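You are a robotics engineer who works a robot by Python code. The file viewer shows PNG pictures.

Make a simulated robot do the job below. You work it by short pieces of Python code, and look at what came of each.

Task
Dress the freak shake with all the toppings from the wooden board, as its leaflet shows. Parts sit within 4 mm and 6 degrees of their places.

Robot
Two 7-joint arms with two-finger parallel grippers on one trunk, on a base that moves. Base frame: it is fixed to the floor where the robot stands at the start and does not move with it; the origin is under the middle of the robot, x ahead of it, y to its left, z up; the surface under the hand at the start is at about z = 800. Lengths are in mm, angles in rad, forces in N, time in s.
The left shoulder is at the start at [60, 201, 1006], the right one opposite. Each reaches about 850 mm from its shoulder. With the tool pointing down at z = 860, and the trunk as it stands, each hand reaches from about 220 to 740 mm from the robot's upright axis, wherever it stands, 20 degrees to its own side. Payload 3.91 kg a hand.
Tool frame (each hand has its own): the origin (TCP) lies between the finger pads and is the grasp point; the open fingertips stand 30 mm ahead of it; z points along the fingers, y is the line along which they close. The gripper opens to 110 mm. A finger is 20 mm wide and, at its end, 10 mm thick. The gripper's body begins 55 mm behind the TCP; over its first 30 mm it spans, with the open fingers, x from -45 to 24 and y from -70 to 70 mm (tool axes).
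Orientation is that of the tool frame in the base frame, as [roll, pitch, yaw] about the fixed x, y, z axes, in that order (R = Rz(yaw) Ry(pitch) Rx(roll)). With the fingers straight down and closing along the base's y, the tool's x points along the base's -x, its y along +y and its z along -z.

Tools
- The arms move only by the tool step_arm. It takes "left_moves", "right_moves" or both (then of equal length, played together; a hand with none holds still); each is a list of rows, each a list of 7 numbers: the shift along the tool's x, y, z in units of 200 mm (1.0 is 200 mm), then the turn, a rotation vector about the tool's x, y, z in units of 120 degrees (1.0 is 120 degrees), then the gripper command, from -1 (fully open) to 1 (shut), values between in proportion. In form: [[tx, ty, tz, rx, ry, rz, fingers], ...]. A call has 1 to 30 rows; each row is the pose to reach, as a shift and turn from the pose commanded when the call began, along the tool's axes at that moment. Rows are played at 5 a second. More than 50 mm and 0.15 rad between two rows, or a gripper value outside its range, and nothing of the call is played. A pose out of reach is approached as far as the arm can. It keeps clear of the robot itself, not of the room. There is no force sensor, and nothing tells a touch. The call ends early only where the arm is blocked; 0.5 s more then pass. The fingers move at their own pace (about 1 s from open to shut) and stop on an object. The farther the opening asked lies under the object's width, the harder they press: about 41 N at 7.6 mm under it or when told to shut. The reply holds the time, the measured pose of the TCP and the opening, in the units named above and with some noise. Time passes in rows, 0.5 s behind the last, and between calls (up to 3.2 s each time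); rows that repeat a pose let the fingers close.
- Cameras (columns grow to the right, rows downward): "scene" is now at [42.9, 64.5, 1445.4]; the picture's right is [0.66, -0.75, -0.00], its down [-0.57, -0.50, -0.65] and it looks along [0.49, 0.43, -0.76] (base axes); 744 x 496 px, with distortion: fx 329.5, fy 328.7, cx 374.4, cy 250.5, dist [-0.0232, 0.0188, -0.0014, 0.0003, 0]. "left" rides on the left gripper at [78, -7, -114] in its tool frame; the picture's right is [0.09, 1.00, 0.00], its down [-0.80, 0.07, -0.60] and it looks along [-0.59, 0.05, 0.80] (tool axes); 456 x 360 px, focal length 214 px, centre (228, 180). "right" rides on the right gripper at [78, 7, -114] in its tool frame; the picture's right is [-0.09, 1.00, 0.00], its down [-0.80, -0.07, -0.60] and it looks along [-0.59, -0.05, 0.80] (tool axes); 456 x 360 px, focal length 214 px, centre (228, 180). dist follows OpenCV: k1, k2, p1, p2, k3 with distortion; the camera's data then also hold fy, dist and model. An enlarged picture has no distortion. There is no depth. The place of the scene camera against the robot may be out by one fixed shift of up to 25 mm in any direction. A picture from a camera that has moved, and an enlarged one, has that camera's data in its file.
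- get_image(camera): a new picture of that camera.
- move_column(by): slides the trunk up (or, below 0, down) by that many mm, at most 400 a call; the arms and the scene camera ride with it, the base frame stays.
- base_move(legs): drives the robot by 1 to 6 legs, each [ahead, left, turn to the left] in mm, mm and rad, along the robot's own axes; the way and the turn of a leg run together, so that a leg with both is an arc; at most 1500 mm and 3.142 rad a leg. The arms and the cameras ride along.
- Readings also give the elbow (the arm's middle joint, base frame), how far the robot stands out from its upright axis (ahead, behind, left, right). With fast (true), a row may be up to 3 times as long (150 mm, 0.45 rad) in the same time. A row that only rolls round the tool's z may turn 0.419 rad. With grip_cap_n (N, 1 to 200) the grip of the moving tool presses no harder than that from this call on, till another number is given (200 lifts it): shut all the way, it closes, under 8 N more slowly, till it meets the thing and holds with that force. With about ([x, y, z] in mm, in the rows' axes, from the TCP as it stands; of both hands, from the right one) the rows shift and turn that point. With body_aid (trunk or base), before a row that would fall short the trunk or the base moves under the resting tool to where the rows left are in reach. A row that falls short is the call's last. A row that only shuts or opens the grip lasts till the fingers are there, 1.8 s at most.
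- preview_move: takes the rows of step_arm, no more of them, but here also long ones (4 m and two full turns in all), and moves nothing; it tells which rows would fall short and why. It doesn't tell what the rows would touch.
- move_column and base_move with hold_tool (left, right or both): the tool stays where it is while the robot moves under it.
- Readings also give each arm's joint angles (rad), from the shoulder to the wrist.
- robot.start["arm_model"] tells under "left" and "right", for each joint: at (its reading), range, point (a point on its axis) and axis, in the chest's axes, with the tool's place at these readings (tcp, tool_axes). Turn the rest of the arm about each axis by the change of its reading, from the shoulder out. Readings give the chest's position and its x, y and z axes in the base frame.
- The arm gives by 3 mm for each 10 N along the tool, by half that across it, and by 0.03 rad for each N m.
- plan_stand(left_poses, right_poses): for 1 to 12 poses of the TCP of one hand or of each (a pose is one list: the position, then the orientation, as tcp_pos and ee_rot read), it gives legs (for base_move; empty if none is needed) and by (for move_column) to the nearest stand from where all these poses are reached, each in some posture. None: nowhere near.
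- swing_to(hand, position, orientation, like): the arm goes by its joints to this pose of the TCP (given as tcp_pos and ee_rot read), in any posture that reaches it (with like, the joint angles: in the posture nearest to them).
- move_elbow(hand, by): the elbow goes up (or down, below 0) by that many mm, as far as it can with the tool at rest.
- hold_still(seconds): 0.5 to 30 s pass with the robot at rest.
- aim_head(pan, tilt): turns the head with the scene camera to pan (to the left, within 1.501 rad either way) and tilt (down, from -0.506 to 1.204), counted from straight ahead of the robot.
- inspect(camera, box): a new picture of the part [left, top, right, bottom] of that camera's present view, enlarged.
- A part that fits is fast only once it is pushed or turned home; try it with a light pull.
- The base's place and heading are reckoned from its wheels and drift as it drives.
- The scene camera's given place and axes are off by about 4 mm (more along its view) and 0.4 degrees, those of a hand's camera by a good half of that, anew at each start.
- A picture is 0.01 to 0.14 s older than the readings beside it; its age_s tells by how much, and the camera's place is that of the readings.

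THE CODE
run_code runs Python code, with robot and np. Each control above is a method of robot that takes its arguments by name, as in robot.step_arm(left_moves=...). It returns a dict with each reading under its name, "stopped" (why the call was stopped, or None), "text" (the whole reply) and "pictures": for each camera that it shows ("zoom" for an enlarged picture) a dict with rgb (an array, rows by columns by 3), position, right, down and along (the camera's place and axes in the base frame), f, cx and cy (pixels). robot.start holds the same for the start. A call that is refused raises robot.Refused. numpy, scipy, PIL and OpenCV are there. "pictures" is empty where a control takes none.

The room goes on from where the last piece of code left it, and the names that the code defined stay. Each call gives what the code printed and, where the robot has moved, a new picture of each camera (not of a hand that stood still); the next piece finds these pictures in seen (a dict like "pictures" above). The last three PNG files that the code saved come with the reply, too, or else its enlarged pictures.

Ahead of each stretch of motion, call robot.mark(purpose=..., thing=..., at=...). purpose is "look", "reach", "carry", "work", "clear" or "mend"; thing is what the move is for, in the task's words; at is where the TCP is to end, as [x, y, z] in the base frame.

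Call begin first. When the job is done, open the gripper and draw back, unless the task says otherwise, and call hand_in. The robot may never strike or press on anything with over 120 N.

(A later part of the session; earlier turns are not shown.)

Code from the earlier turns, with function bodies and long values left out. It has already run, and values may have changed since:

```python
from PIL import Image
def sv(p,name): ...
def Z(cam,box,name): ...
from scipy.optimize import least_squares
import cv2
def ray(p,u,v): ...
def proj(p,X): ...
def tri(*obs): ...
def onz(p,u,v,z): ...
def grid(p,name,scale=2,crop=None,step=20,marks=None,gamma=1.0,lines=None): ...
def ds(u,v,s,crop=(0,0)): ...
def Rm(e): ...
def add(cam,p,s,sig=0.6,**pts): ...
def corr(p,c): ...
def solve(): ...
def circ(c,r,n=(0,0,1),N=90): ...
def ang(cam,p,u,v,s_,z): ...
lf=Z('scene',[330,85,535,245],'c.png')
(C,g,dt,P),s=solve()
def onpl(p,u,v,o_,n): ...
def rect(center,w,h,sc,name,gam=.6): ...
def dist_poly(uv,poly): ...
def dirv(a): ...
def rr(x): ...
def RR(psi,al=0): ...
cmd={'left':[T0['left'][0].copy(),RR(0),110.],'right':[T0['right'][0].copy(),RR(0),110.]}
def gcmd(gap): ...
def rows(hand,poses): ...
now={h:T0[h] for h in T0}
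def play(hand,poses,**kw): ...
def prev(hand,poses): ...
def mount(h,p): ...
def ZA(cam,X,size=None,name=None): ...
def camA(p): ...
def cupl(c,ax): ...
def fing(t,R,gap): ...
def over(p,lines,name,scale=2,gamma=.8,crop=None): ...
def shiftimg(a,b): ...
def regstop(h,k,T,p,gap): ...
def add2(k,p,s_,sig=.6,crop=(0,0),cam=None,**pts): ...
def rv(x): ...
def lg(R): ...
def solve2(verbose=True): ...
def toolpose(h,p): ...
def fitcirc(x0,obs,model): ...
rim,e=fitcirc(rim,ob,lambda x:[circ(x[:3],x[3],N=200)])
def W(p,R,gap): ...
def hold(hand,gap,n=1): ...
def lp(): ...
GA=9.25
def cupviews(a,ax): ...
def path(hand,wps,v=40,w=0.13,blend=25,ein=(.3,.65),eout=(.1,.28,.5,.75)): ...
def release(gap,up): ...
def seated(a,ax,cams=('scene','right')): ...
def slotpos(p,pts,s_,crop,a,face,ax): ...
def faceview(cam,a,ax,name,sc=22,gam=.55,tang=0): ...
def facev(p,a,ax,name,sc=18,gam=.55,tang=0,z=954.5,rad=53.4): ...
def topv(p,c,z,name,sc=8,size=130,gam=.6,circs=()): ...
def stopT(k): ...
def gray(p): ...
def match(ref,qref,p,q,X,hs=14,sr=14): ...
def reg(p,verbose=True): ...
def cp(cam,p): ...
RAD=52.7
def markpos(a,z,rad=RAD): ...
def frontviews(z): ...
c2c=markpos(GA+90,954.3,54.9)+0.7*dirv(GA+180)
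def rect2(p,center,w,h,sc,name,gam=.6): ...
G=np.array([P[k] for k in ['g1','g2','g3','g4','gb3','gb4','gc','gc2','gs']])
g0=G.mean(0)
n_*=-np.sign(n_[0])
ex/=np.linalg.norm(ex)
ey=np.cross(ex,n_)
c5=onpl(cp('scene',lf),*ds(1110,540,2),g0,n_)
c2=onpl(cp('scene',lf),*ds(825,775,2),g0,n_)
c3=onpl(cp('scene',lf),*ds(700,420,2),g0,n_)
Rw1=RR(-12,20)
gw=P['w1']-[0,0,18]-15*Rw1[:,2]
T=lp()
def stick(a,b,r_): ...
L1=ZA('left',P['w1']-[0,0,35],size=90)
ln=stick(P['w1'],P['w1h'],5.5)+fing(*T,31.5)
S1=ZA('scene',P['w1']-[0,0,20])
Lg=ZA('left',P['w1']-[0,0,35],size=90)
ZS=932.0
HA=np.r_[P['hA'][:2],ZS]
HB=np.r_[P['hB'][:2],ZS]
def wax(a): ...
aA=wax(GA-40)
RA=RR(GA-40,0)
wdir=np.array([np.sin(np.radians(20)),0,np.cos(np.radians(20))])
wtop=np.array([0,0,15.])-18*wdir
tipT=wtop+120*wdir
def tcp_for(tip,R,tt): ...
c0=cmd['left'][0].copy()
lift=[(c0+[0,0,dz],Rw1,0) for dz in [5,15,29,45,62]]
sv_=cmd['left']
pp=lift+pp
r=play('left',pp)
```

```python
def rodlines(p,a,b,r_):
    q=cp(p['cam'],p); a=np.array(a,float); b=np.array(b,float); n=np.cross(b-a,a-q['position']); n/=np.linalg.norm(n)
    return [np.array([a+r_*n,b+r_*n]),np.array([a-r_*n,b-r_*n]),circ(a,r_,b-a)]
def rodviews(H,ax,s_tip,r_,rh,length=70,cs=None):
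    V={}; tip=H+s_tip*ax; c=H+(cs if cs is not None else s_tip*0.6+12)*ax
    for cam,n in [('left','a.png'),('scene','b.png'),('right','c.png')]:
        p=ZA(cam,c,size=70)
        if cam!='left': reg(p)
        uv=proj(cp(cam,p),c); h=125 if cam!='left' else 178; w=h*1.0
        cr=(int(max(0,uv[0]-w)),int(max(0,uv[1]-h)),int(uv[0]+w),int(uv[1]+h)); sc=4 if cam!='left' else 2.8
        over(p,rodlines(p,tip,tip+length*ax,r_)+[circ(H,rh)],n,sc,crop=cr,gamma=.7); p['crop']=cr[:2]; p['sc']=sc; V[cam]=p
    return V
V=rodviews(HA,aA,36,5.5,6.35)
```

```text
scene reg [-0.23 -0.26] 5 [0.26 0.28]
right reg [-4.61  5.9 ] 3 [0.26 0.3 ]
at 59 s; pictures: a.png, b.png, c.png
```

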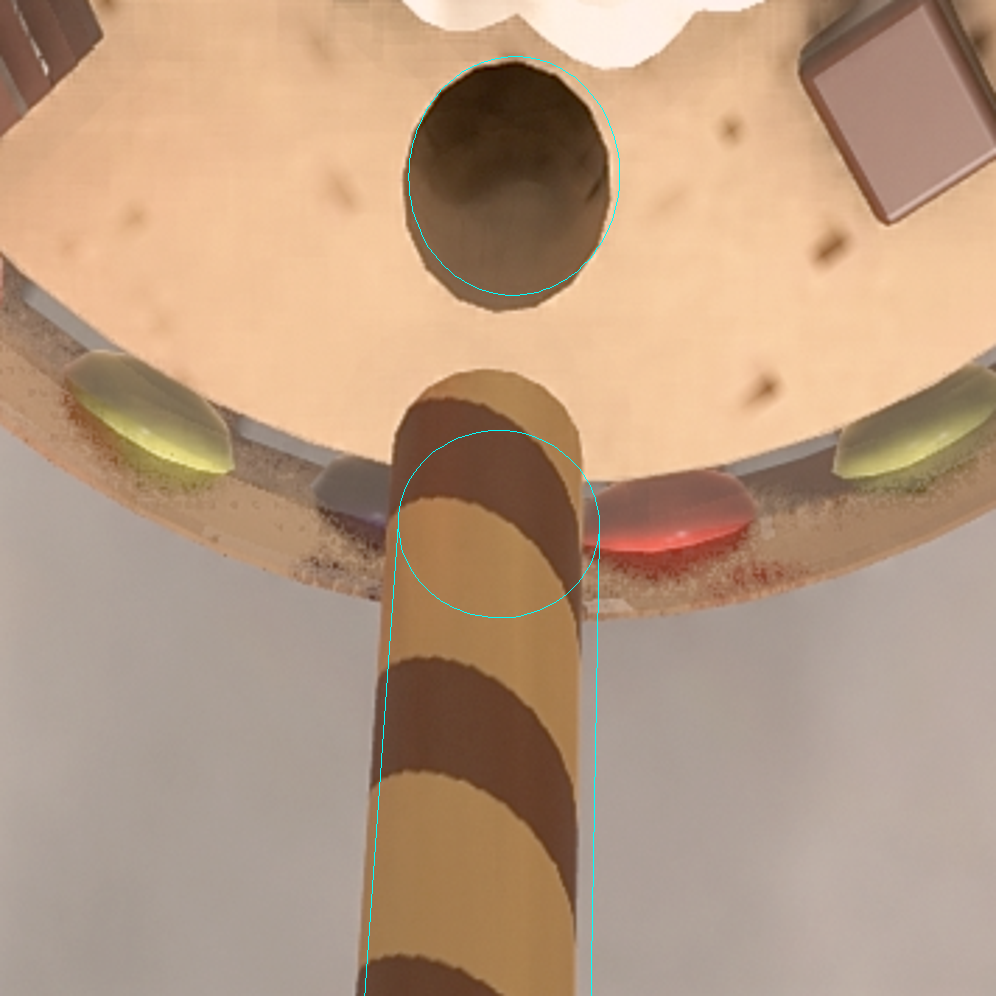

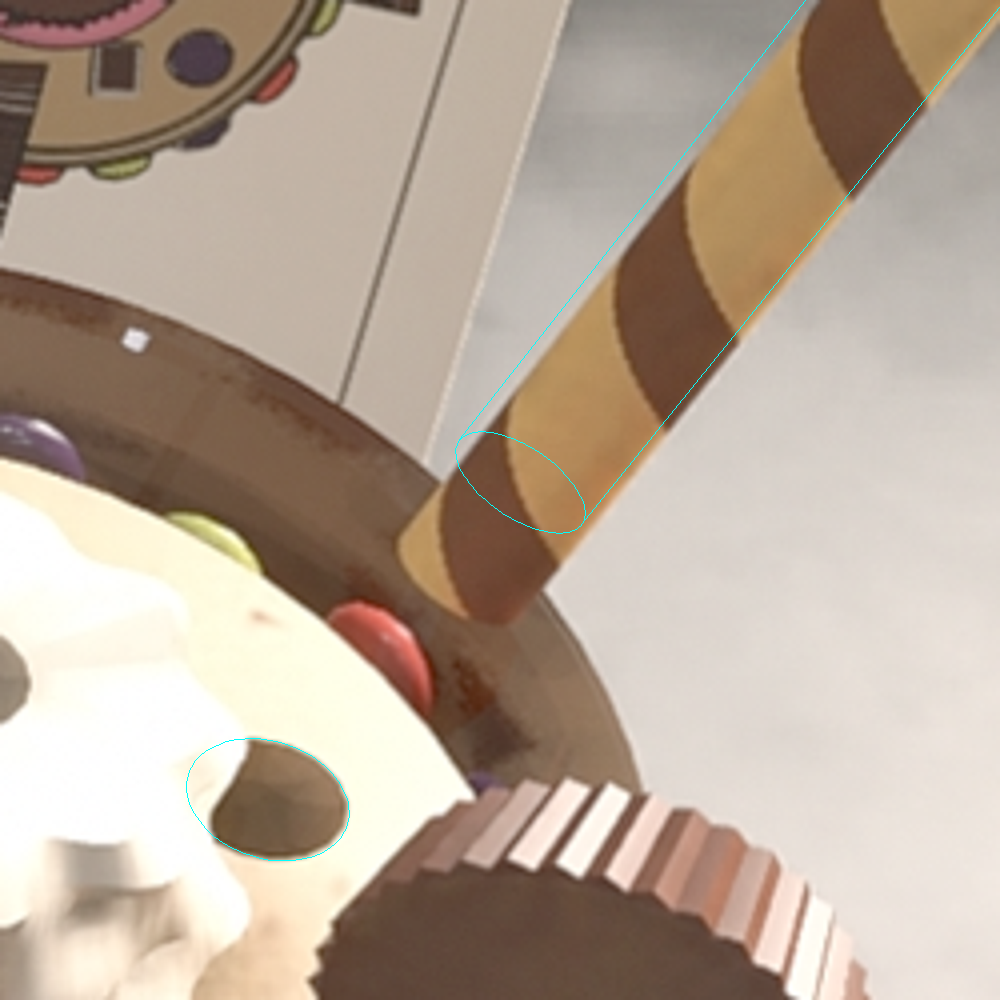

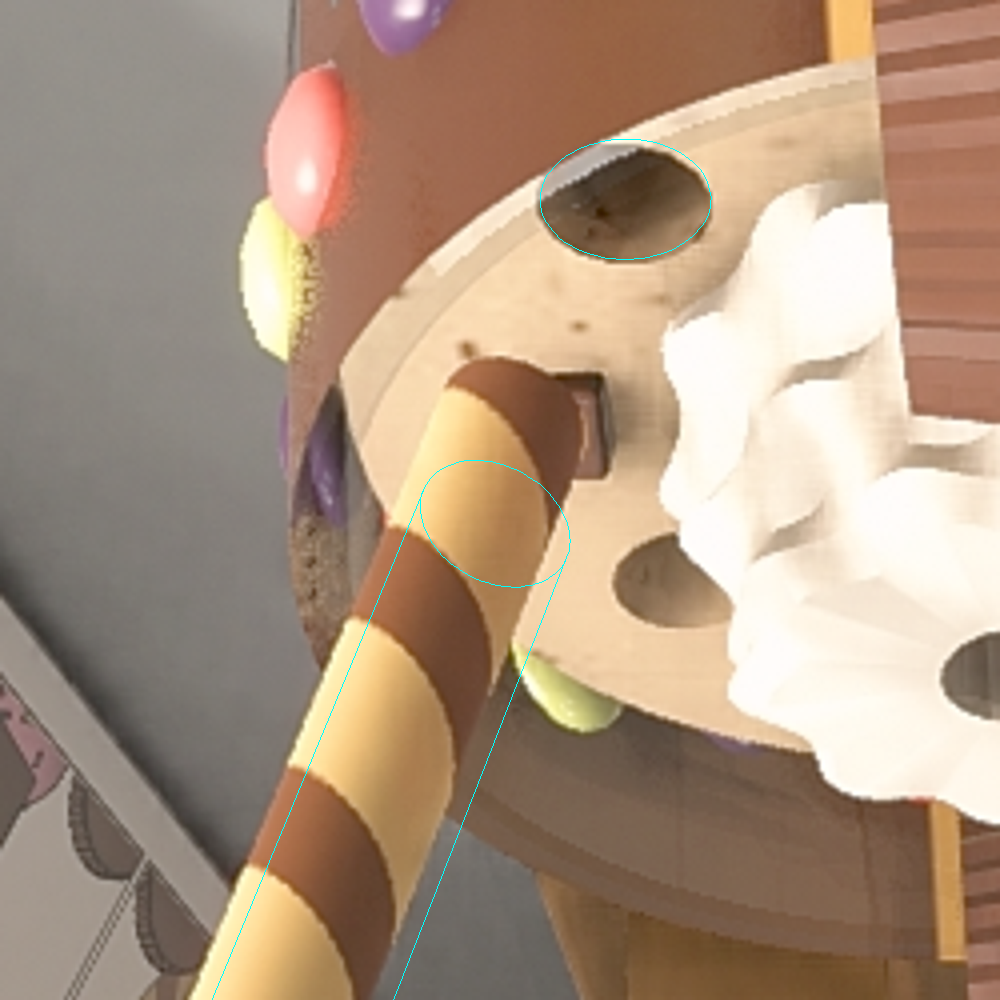

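```python
def pix(p,u,v): return ds(u,v,p['sc'],p['crop'])
def alignto(p,X,u,v):
    p['shift']=p.get('shift',np.zeros(2))+np.array(pix(p,u,v))-proj(cp(p['cam'],p),X); return p
def fitrod(V,edges,tips,H,ax,s0,r0,fixr=True):
    e1=np.cross([0,0,1],ax) if ax[2]<.999 else np.array([0,1.,0]); e1/=np.linalg.norm(e1); e2=np.cross(e1,ax)
    def geo(x):
        d=ax+x[3]*e1+x[4]*e2; return H+x[0]*e1+x[1]*e2+x[2]*ax,d/np.linalg.norm(d)
    def rr(x):
        t,d=geo(x); r=[]
        for cam,pts in edges.items():
            q=cp(cam,V[cam])
            for uv in pts:
                o,dd=ray(q,*pix(V[cam],*uv)); n=np.cross(d,dd); n/=np.linalg.norm(n); r.append(abs((o-t)@n)-x[5])
        for cam,pts in tips.items():
            q=cp(cam,V[cam]); pl=proj(q,circ(t,x[5],d)); sc=np.linalg.norm(t-q['position'])/q['f']
            r+=[dist_poly(np.array(pix(V[cam],*uv)),pl)*sc for uv in pts]
        return r
    f=least_squares(rr,[0,0,s0,0,0,r0],loss='soft_l1',f_scale=.3); x=f.x; t,d=geo(x)
    print('tip off e1,e2,s',x[:3],'ang deg',np.degrees(x[3:5]),'r',x[5],'rms',np.std(f.fun),'e1',e1,'e2',e2,'tip',t)
    return t,d
alignto(V['left'],HA,506.5,186); alignto(V['right'],HA,624,202)
t,d=fitrod(V,{'left':[(393,455),(384,580),(371,790),(357,980),(580,455),(581,640),(577,930)],
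 'scene':[(440,486),(510,402),(617,272),(688,180),(803,35),(558,566),(668,430),(740,341),(854,198),(928,105)],
 'right':[(445,390),(387,525),(347,620),(286,768),(247,867),(577,460),(510,645),(455,790),(398,925)]},
 {'left':[(487,369)],'scene':[(398,547),(510,624),(450,607)],'right':[(500,357)]},HA,aA,26,5.4)
T=lp(); print(T[1].T@(t-T[0]),tipT,T[1].T@d)
```

```text
tip off e1,e2,s [-0.18  1.53 25.95] ang deg [ 0.03 -0.16] r 5.292170413996815 rms 0.18495983708568345 e1 [ 0.51  0.86 -0.  ] e2 [ 0.81 -0.48 -0.34] tip [490.16 164.68 955.86]
[ 34.43   0.11 111.42] [ 34.89   0.   110.85] [-0.34 -0.   -0.94]
at 59 s; pictures: none, as the robot has not moved
```

```python
def along(delta,fr,gap=0,lat=None):
    c0=cmd['left'][0].copy(); R=cmd['left'][1]; lat=np.zeros(3) if lat is None else lat
    return [(c0+np.asarray(delta)*f_+lat*min(1,2*f_),R,gap) for f_ in fr]
s_now=(t-HA)@aA; lat=HA+s_now*aA-t
r=play('left',along(-(s_now-4)*aA,[.2,.5,.78,.94,1],lat=lat))
V=rodviews(HA,aA,4,5.3,6.35)
```

```text
t 60.0 rows 5 tcp [ 511.3  153.5 1047.8] err [-0.71 -0.85  0.92] mrad [-0.51  0.3   2.1 ] gap 10.3 stop None chest [3.6, 0.5, 1006.0]
scene reg [-0.04  0.06] 7 [0.21 0.17]
right reg [-4.74  5.66] 2 [0.35 0.22]
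at 60 s; pictures: scene, left, a.png, b.png, c.png
```

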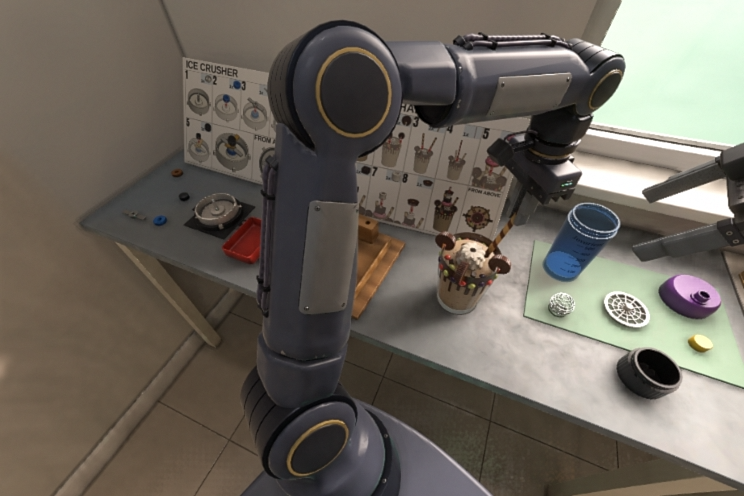

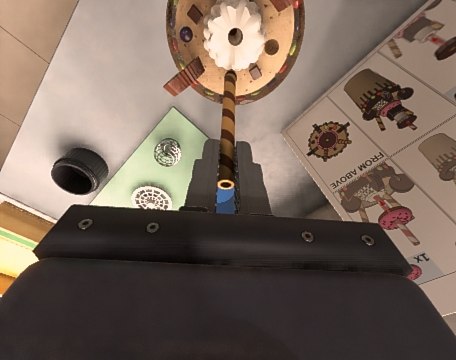

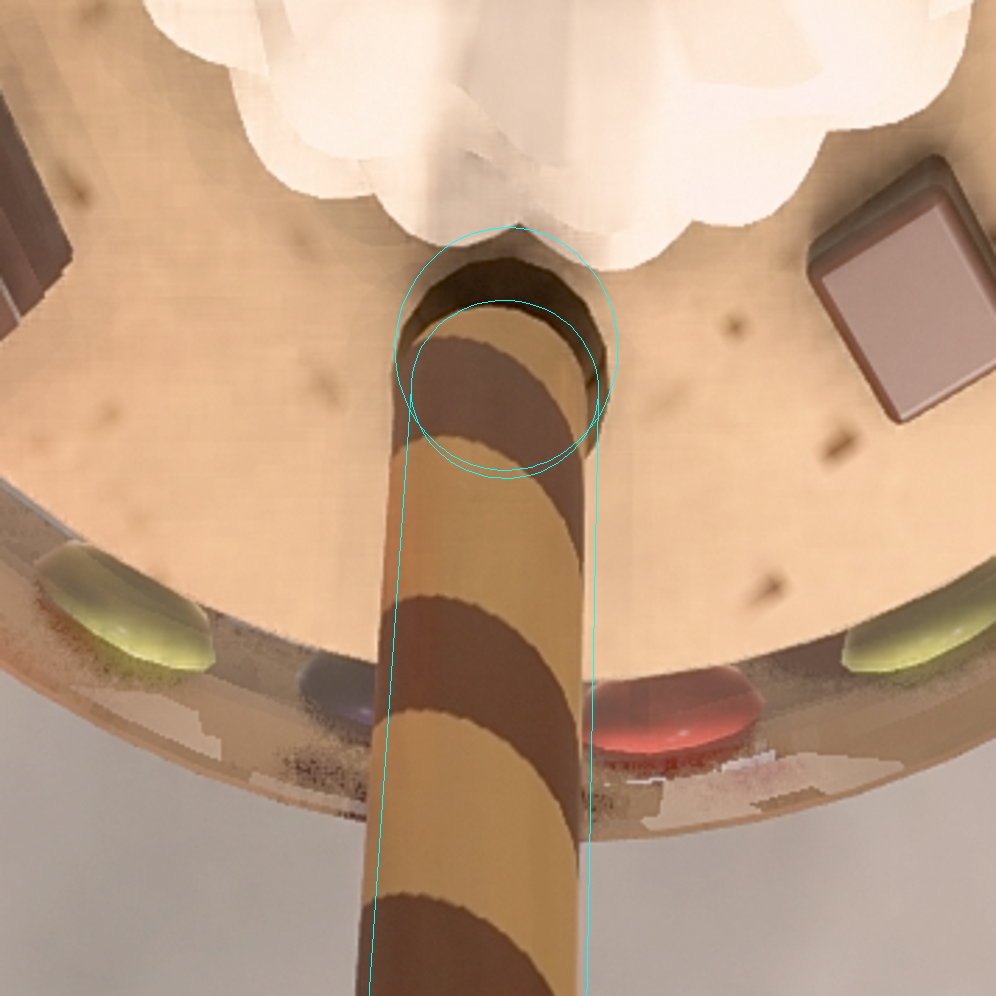

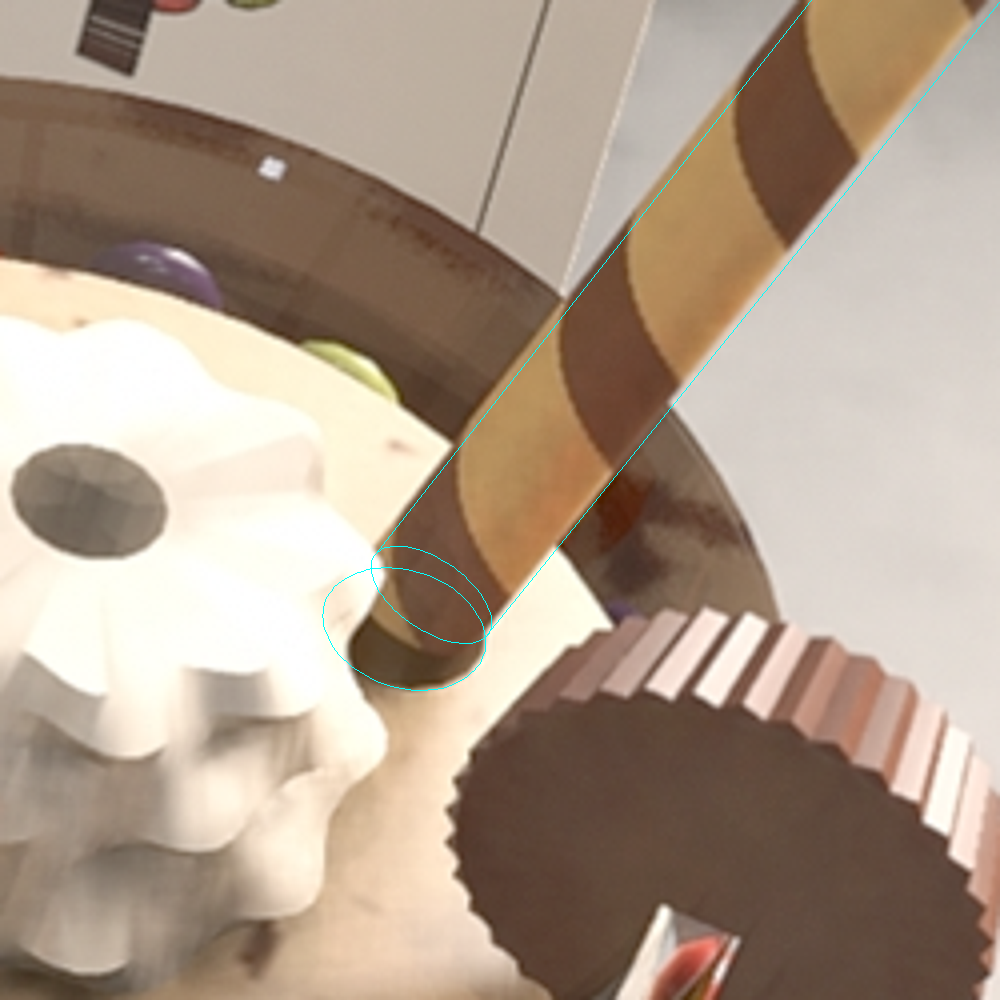

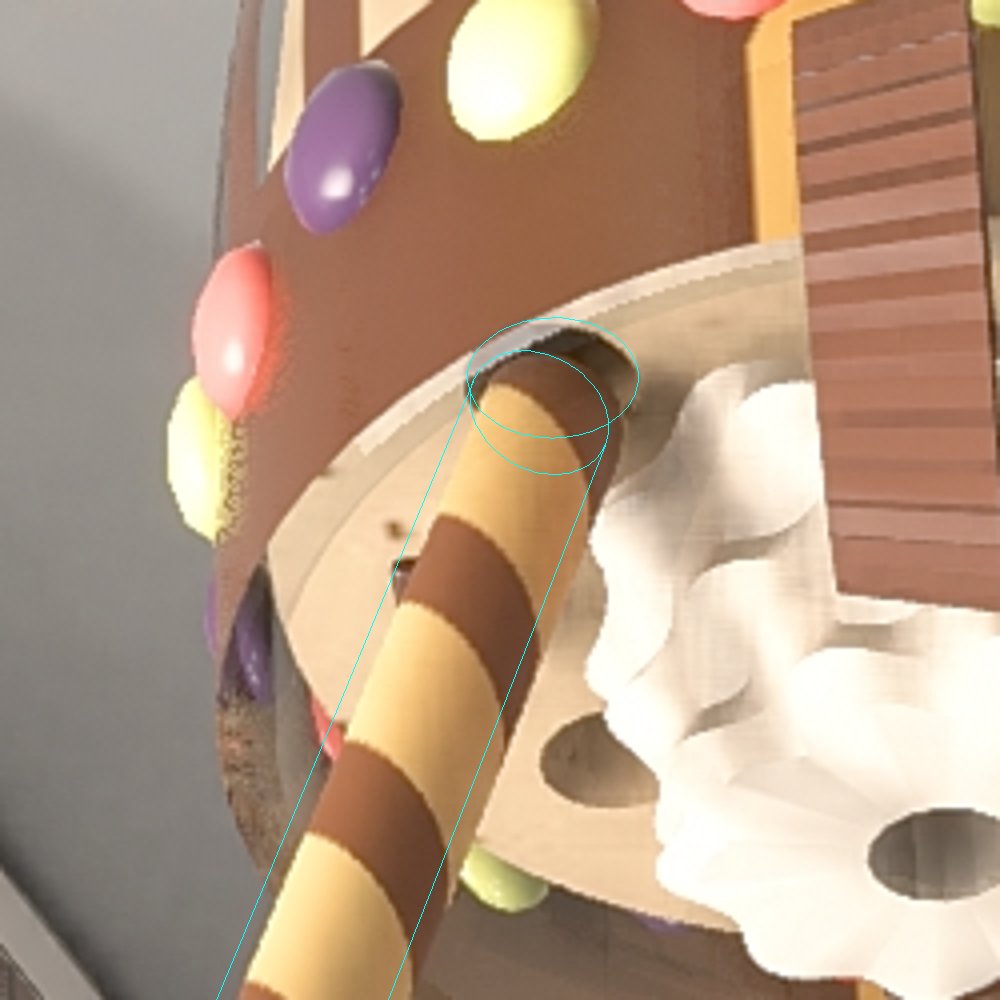

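```python
alignto(V['left'],HA,500,388)
t,d=fitrod(V,{'left':[(391,455),(382,610),(373,735),(361,905),(587,400),(583,560),(579,850)],
 'scene':[(457,435),(562,302),(630,218),(738,85),(512,596),(613,470),(682,386),(786,250),(858,160)],
 'right':[(480,392),(437,518),(398,603),(342,744),(305,834),(622,425),(590,522),(540,665),(447,900)]},
 {'left':[(497,305)],'scene':[(460,654),(420,648)],'right':[(540,348)]},HA,aA,4,5.3)
```

```text
tip off e1,e2,s [-0.33 -0.99  2.96] ang deg [ 0.05 -0.44] r 5.3310100271617165 rms 0.19185237031018243 e1 [ 0.51  0.86 -0.  ] e2 [ 0.81 -0.48 -0.34] tip [481.29 169.78 935.12]
at 60 s; pictures: none, as the robot has not moved
```

```python
s_now=(t-HA)@aA; lat=(HA+s_now*aA-t)*0.85
c0=cmd['left'][0].copy()
r=play('left',[(c0+lat-k*aA,RA,0) for k in [.3,1.5,4,7,9]])
V=rodviews(HA,aA,-6,5.3,6.35,cs=14)
```

```text
t 61.3 rows 5 tcp [ 509.8  153.7 1038.1] err [-0.39 -2.06 -0.03] mrad [-0.51  0.3   2.1 ] gap 10.3 stop None chest [3.6, 0.5, 1005.9]
scene reg [-0.11  0.06] 7 [0.17 0.23]
right reg [-4.26  5.97] 2 [0.13 0.05]
at 61 s; pictures: scene, left, a.png, b.png, c.png
```

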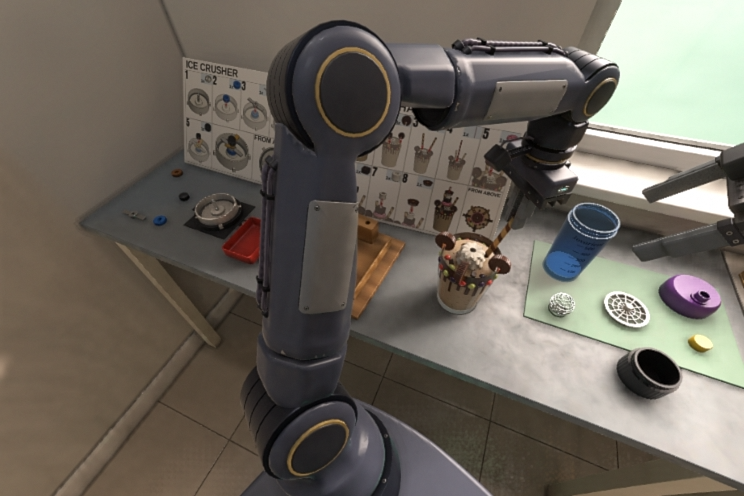

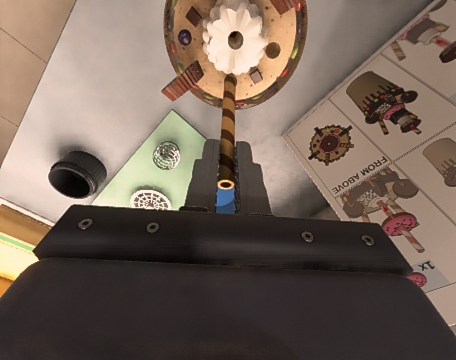

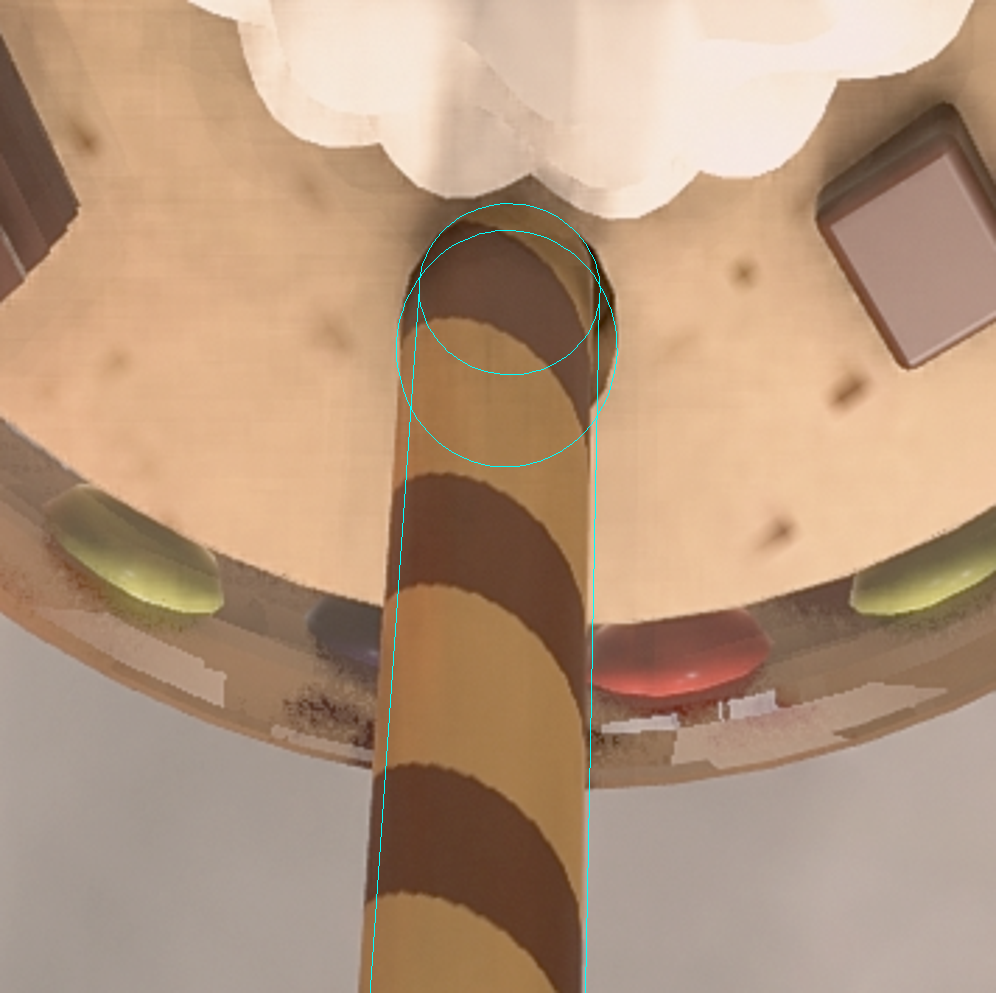

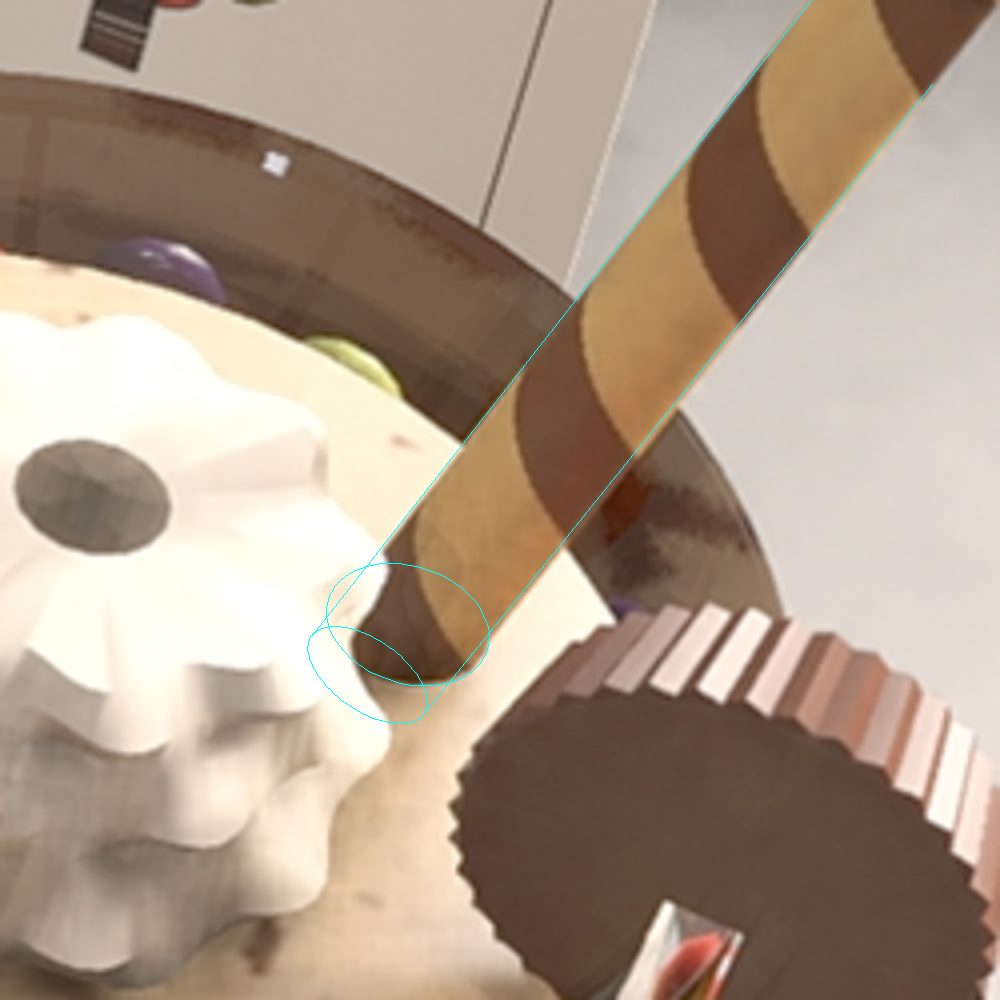

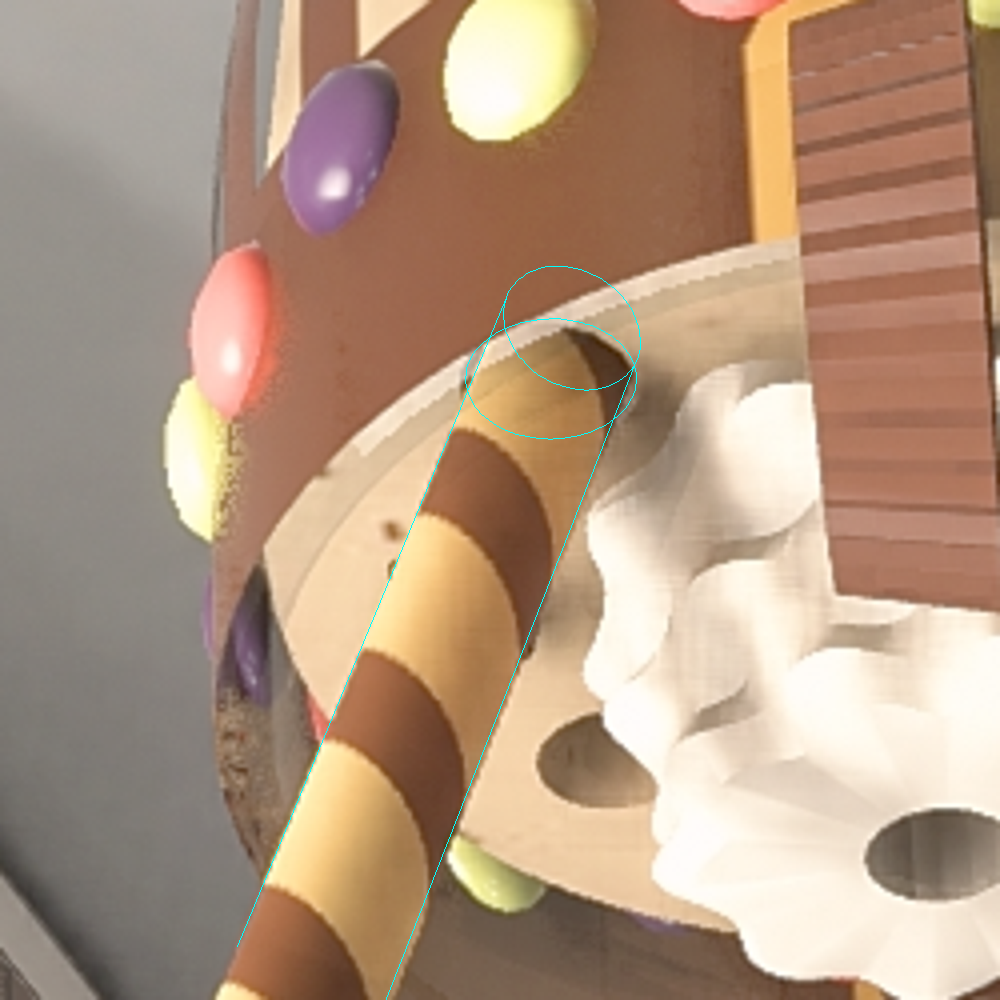

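```python
e1=dirv(GA+50); c0=cmd['left'][0].copy(); tq=lp()[0]
r=play('left',[(c0+.45*e1-k*aA,RA,0) for k in [4,11,18,25,30,33,34.8,35.8]])
print('advance',(tq-lp()[0])@aA,(tq-now['left'][0])@aA)
V=rodviews(HA,aA,0,5.3,6.35,length=80,cs=30)
Lw=ZA('left',lp()[0]+RA@[0,0,20],size=70); grid(Lw,'a.png',2)
```

```text
t 63.0 rows 8 tcp [ 499.6  159.6 1006.8] err [-0.29 -2.8   2.31] mrad [-1.53 -1.42  2.1 ] gap 10.3 stop None chest [3.5, 0.4, 1006.0]
advance 33.67011961651072 33.446175872838054
scene reg [-0.09 -0.03] 5 [0.12 0.16]
right reg [-4.3   5.55] 2 [0.56 0.18]
at 63 s; pictures: scene, left, b.png, c.png, a.png
```

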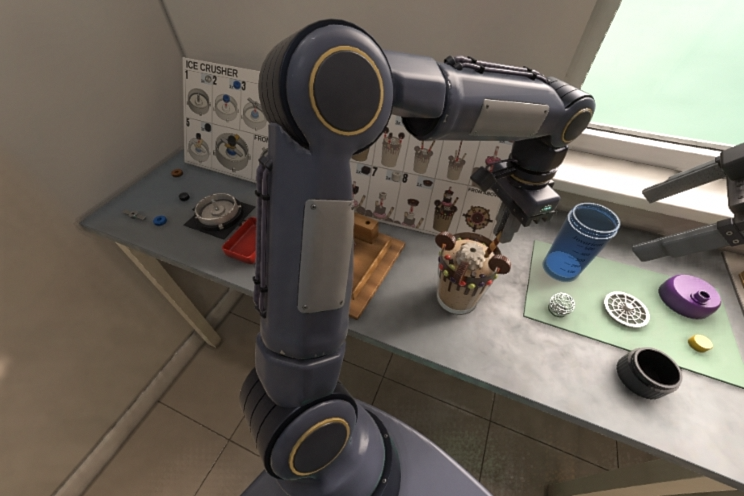

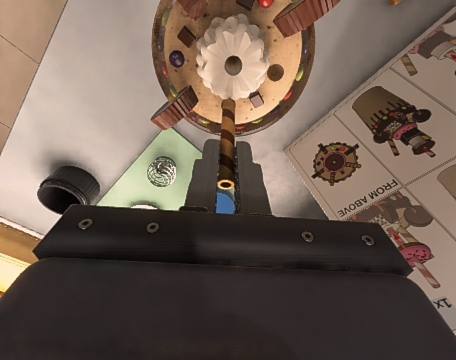

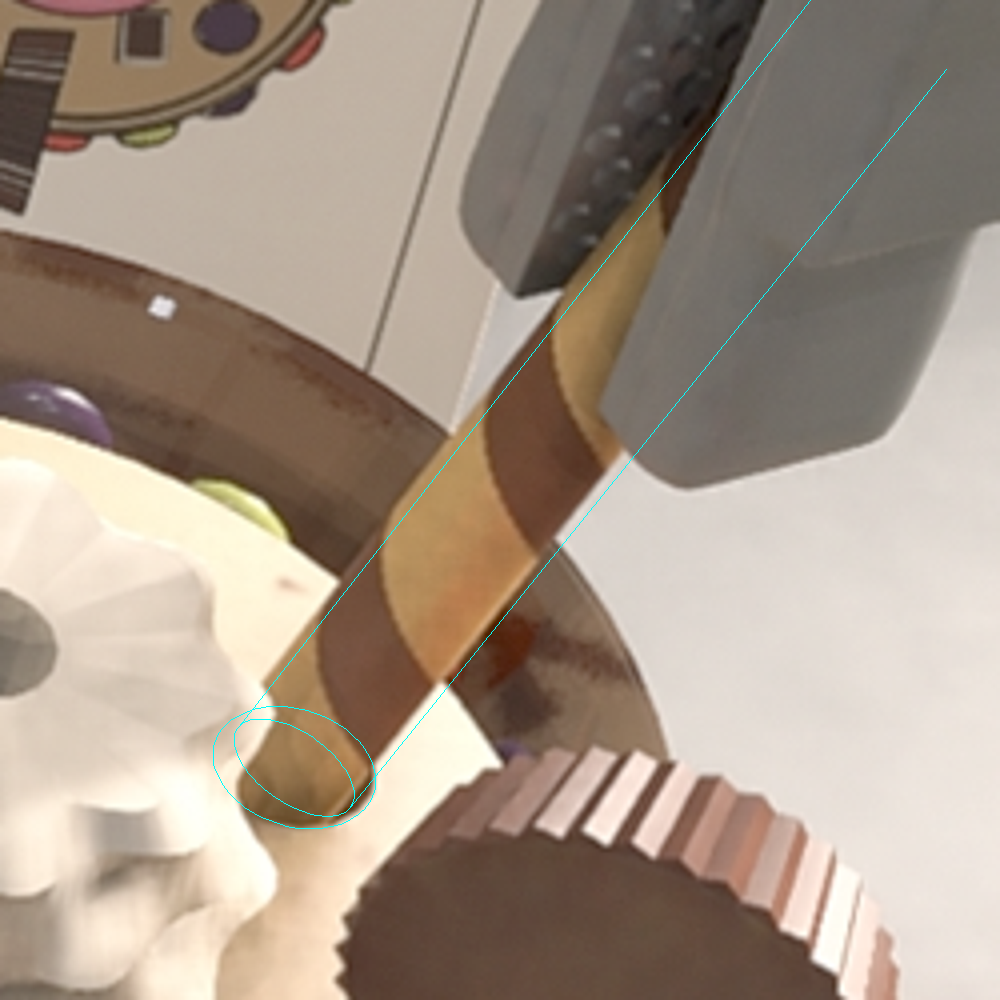

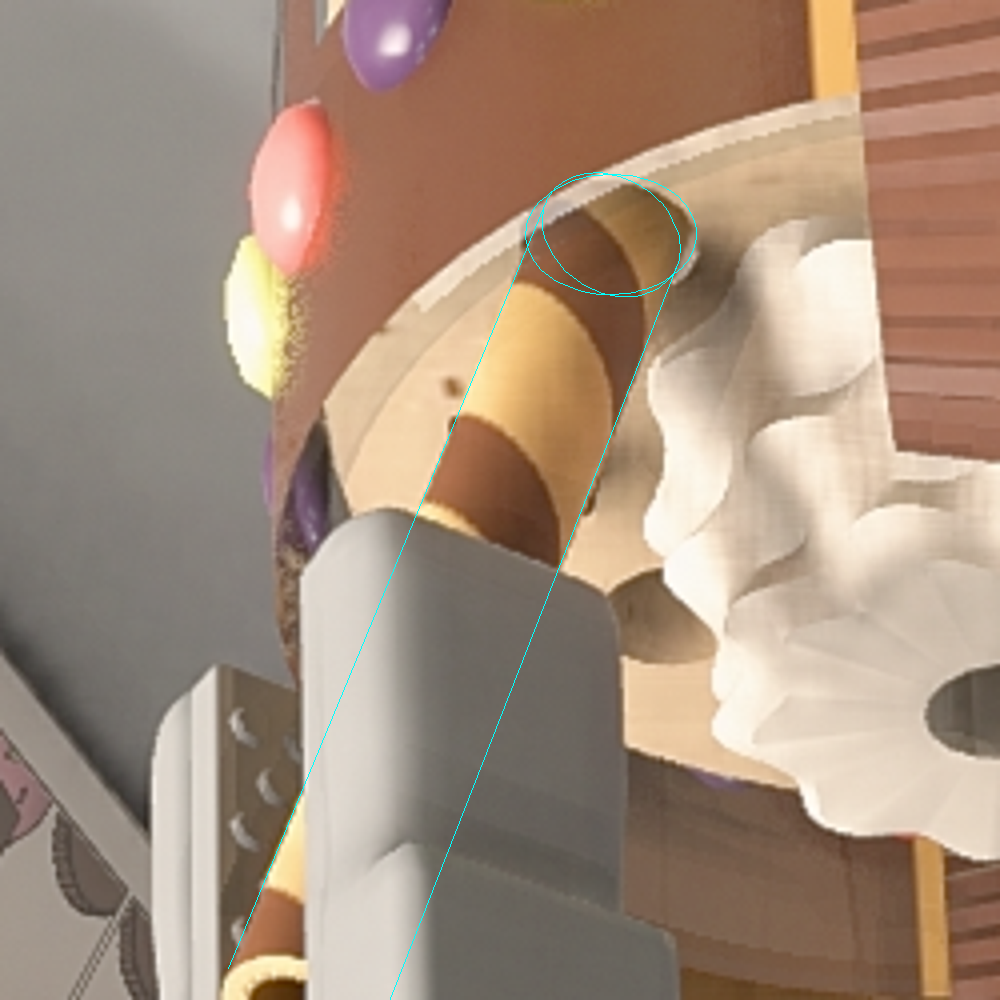

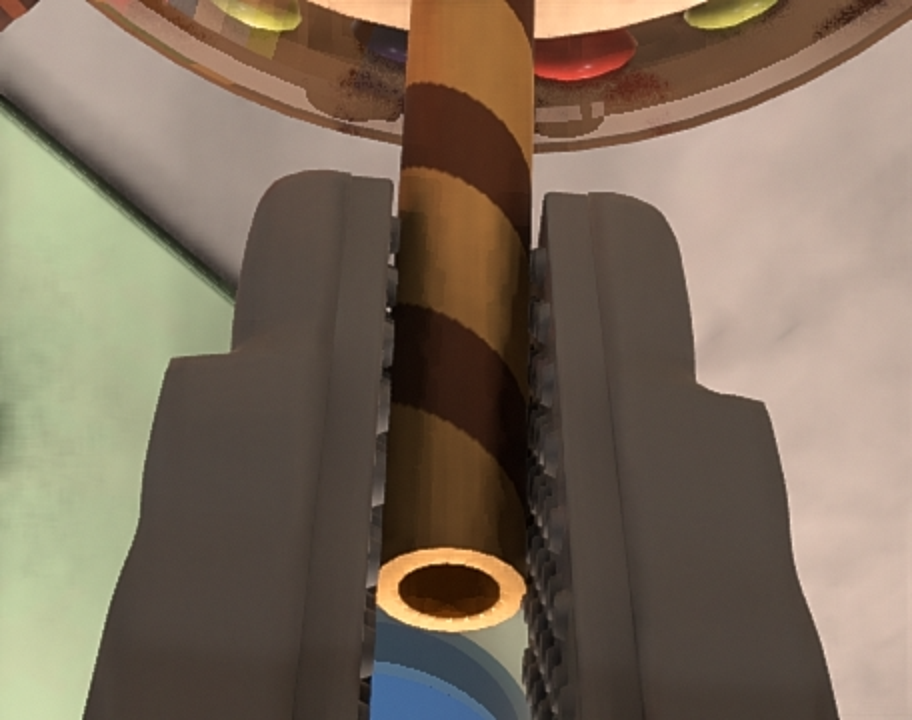

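```python
robot.mark(purpose='clear',thing='wafer roll 1',at=[499.5,160.,1060.])
r=release(28,1.6*aA)
assert r['left_finger_gap']>24
Rw2=RR(GA+40,20)
gw=P['w2']+[0,.4,0]-[0,0,18]-15*Rw2[:,2]
robot.mark(purpose='reach',thing='wafer roll 2',at=[*map(float,gw)])
off=np.array([-.6,-2.1,.6])
c0=cmd['left'][0]
pp=path('left',[(np.r_[c0[:2],1075],RA,28),W([425,400,1045],RR(42,18),30),W(gw-55*Rw2[:,2],Rw2,30),W(gw,Rw2,30)],v=42,w=.14,blend=22)
prev('left',pp)
r=play('left',pp); T=lp(); print(T[0]-gw, T[1].T@(P['w2']-T[0]))
L1=ZA('left',P['w2']-[0,0,35],size=90); ln=stick(P['w2'],P['w2h'],5.5)+fing(*T,31.5); over(L1,ln,'a.png',2.4)
for cam,n in [('scene','b.png'),('right','c.png')]:
    p=reg(ZA(cam,rim[:3]+[15,-10,25],size=150)); over(p,rodlines(p,HA+80*aA,HA,5.3),n,1.5 if cam=='scene' else 2)
```

```text
t 63.9 rows 2 tcp [ 499.6  159.4 1007.2] err [-0.76 -2.72  1.2 ] mrad [-3.25 -0.4   2.09] gap 28.7 stop None chest [3.6, 0.5, 1005.9]
every row is in reach
t 68.0 rows 18 tcp [432.1 498.4 928.1] err [ 0.49 -0.35  0.15] mrad [ 2.59 -1.49  0.22] gap 29.3 stop None chest [1.4, 0.3, 1006.1]
[ 1.22  1.99 -0.22] [-3.8  -0.62 -3.01]
scene reg [ 0.13 -0.45] 5 [0.22 0.18]
right reg [-0.6  0.6] 3 [0.22 0.24]
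at 68 s; pictures: scene, left, a.png, b.png, c.png
```

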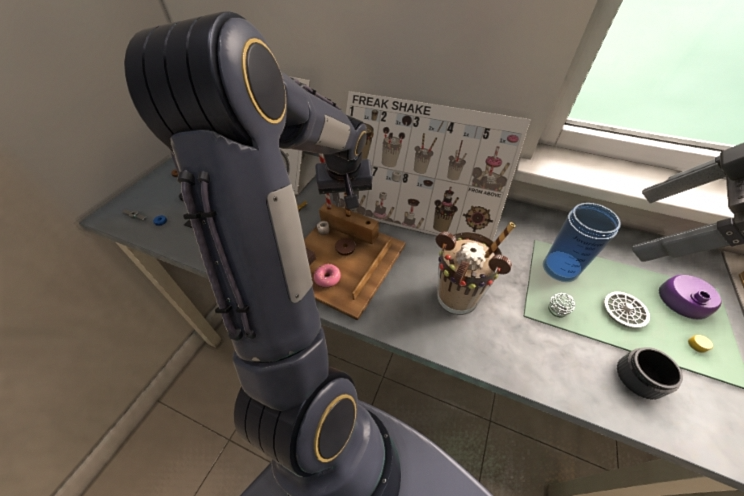

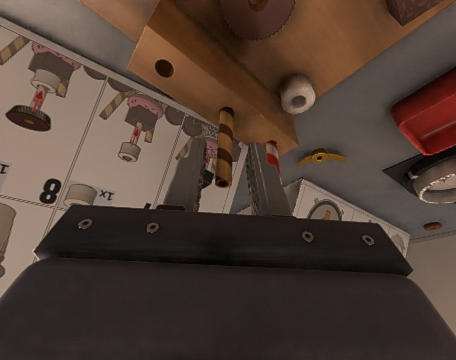

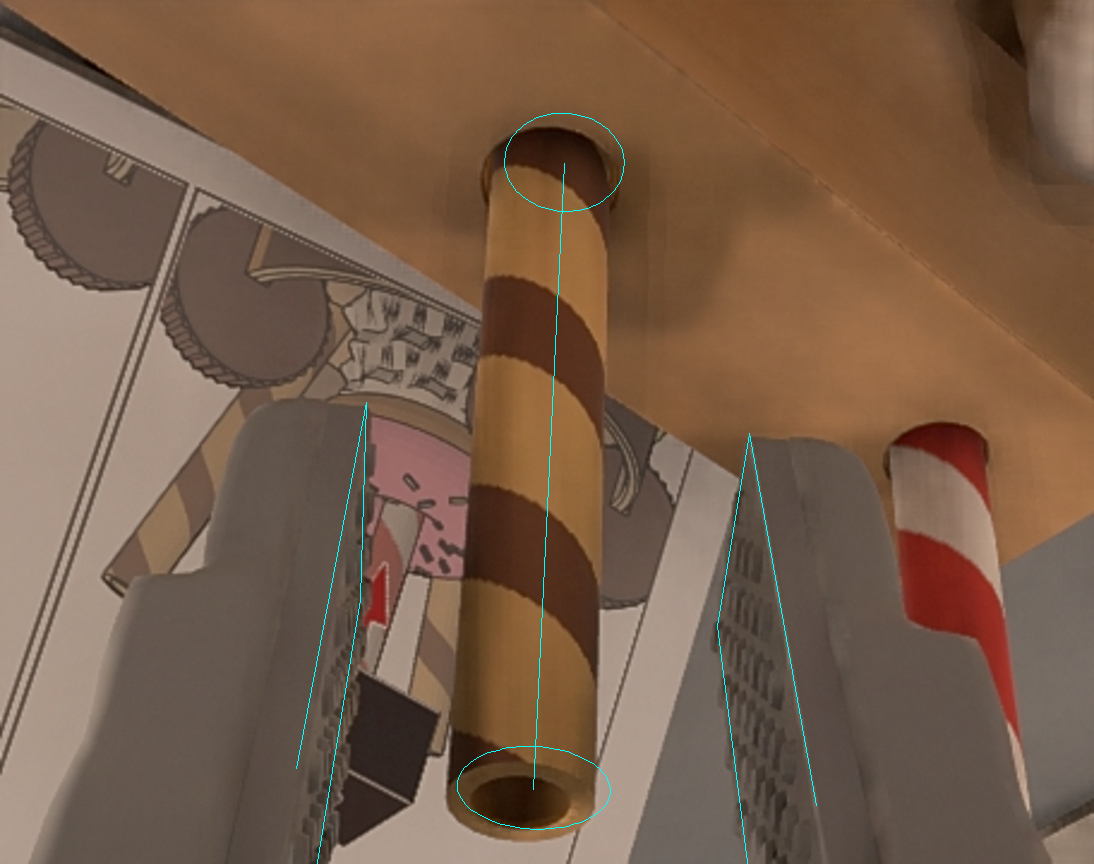

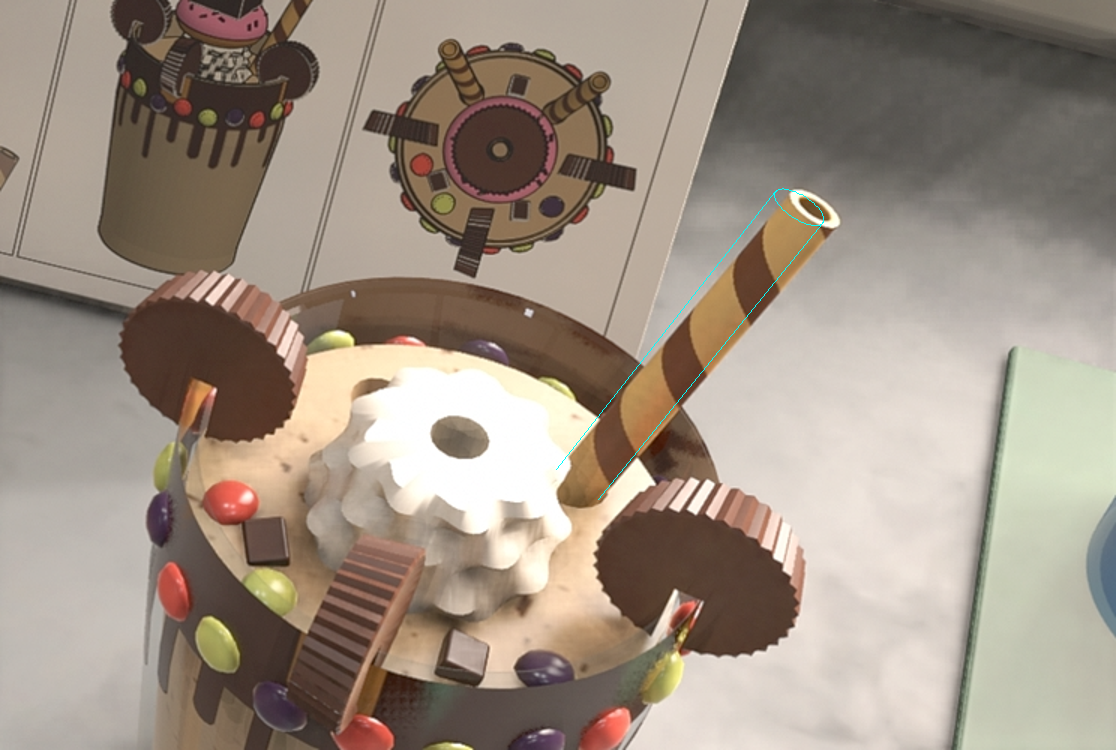

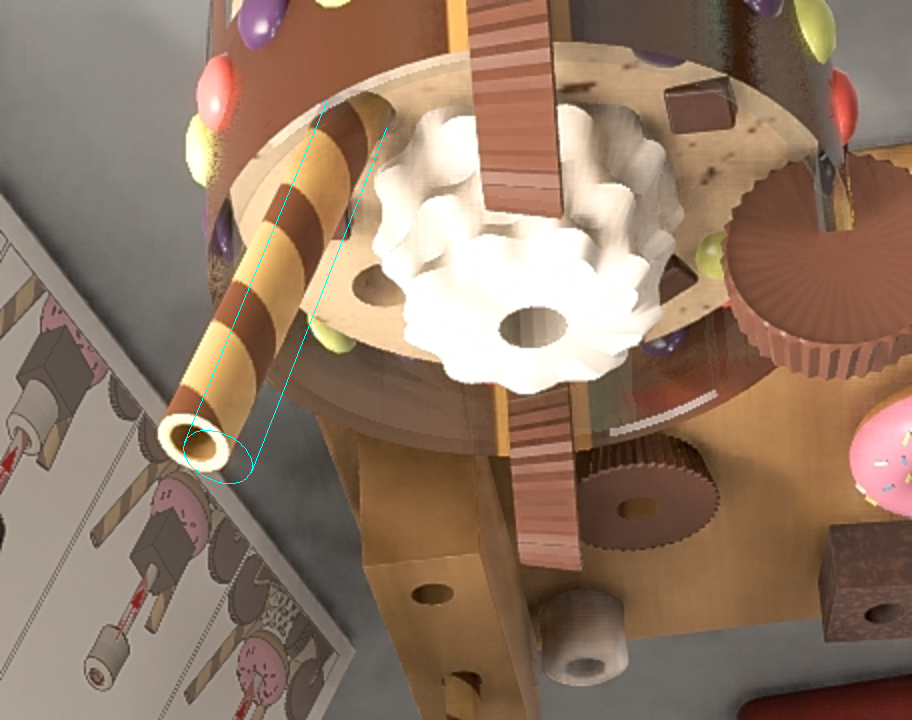

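```python
c0=cmd['left'][0]-1.4*Rw2[:,1]
r=play('left',[(c0,Rw2,24),(c0,Rw2,0)],grip_cap_n=12)
assert 8<r['left_finger_gap']<12
Tg=lp(); Lg=ZA('left',P['w2']-[0,0,35],size=90); grid(Lg,'c.png',2)
tip2=Tg[1].T@(P['w2']+[0.6,0,-120]-Tg[0]); tip2[1]=0; print(tip2)
aB=wax(GA+40); RB=RR(GA+40,0)
robot.mark(purpose='carry',thing='wafer roll 2',at=[*map(float,tcp_for(HB-40*aB,RB,tip2))])
c0=cmd['left'][0].copy(); off=np.array([-.4,-1.9,.4])
lift=[(c0+[0,0,dz],Rw2,0) for dz in [5,15,29,45,62]]
sv_=cmd['left']; cmd['left']=[lift[-1][0],Rw2,0]
pp=path('left',[(c0+[0,0,95],Rw2,0),W([455,370,1110],RR(GA+40,9),0),W(tcp_for(HB+72*aB,RB,tip2),RB,0),W(tcp_for(HB+14*aB,RB,tip2),RB,0)],v=40,blend=25,ein=(.6,.85),eout=(.06,.16,.32,.5,.75))
cmd['left']=sv_; pp=lift+pp
print(np.array([p[0]+p[1]@tip2 for p in pp])); prev('left',pp)
```

```text
t 69.8 rows 2 tcp [433.  497.5 928.7] err [ 0.33 -0.34  0.75] mrad [-2.99  5.81 -3.1 ] gap 10.0 stop None chest [1.4, 0.3, 1006.0]
[ 36.32   0.   110.31]
[[435.02 500.56 816.87]
 [435.02 500.56 826.87]
 [435.02 500.56 840.87]
 [435.02 500.56 856.87]
 [435.02 500.56 873.87]
 [435.15 498.45 896.65]
 [436.43 476.02 921.71]
 [438.47 440.38 943.48]
 [440.52 404.74 965.51]
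 [443.18 368.72 987.01]
 [454.   329.99 995.69]
 [468.77 291.9  996.92]
 [483.47 253.82 998.04]
 [486.74 230.84 982.32]
 [482.69 225.27 964.33]
 [479.94 222.07 952.73]
 [478.56 220.47 946.93]
 [478.04 219.87 944.76]]
every row is in reach
at 70 s; pictures: scene, left, c.png
```

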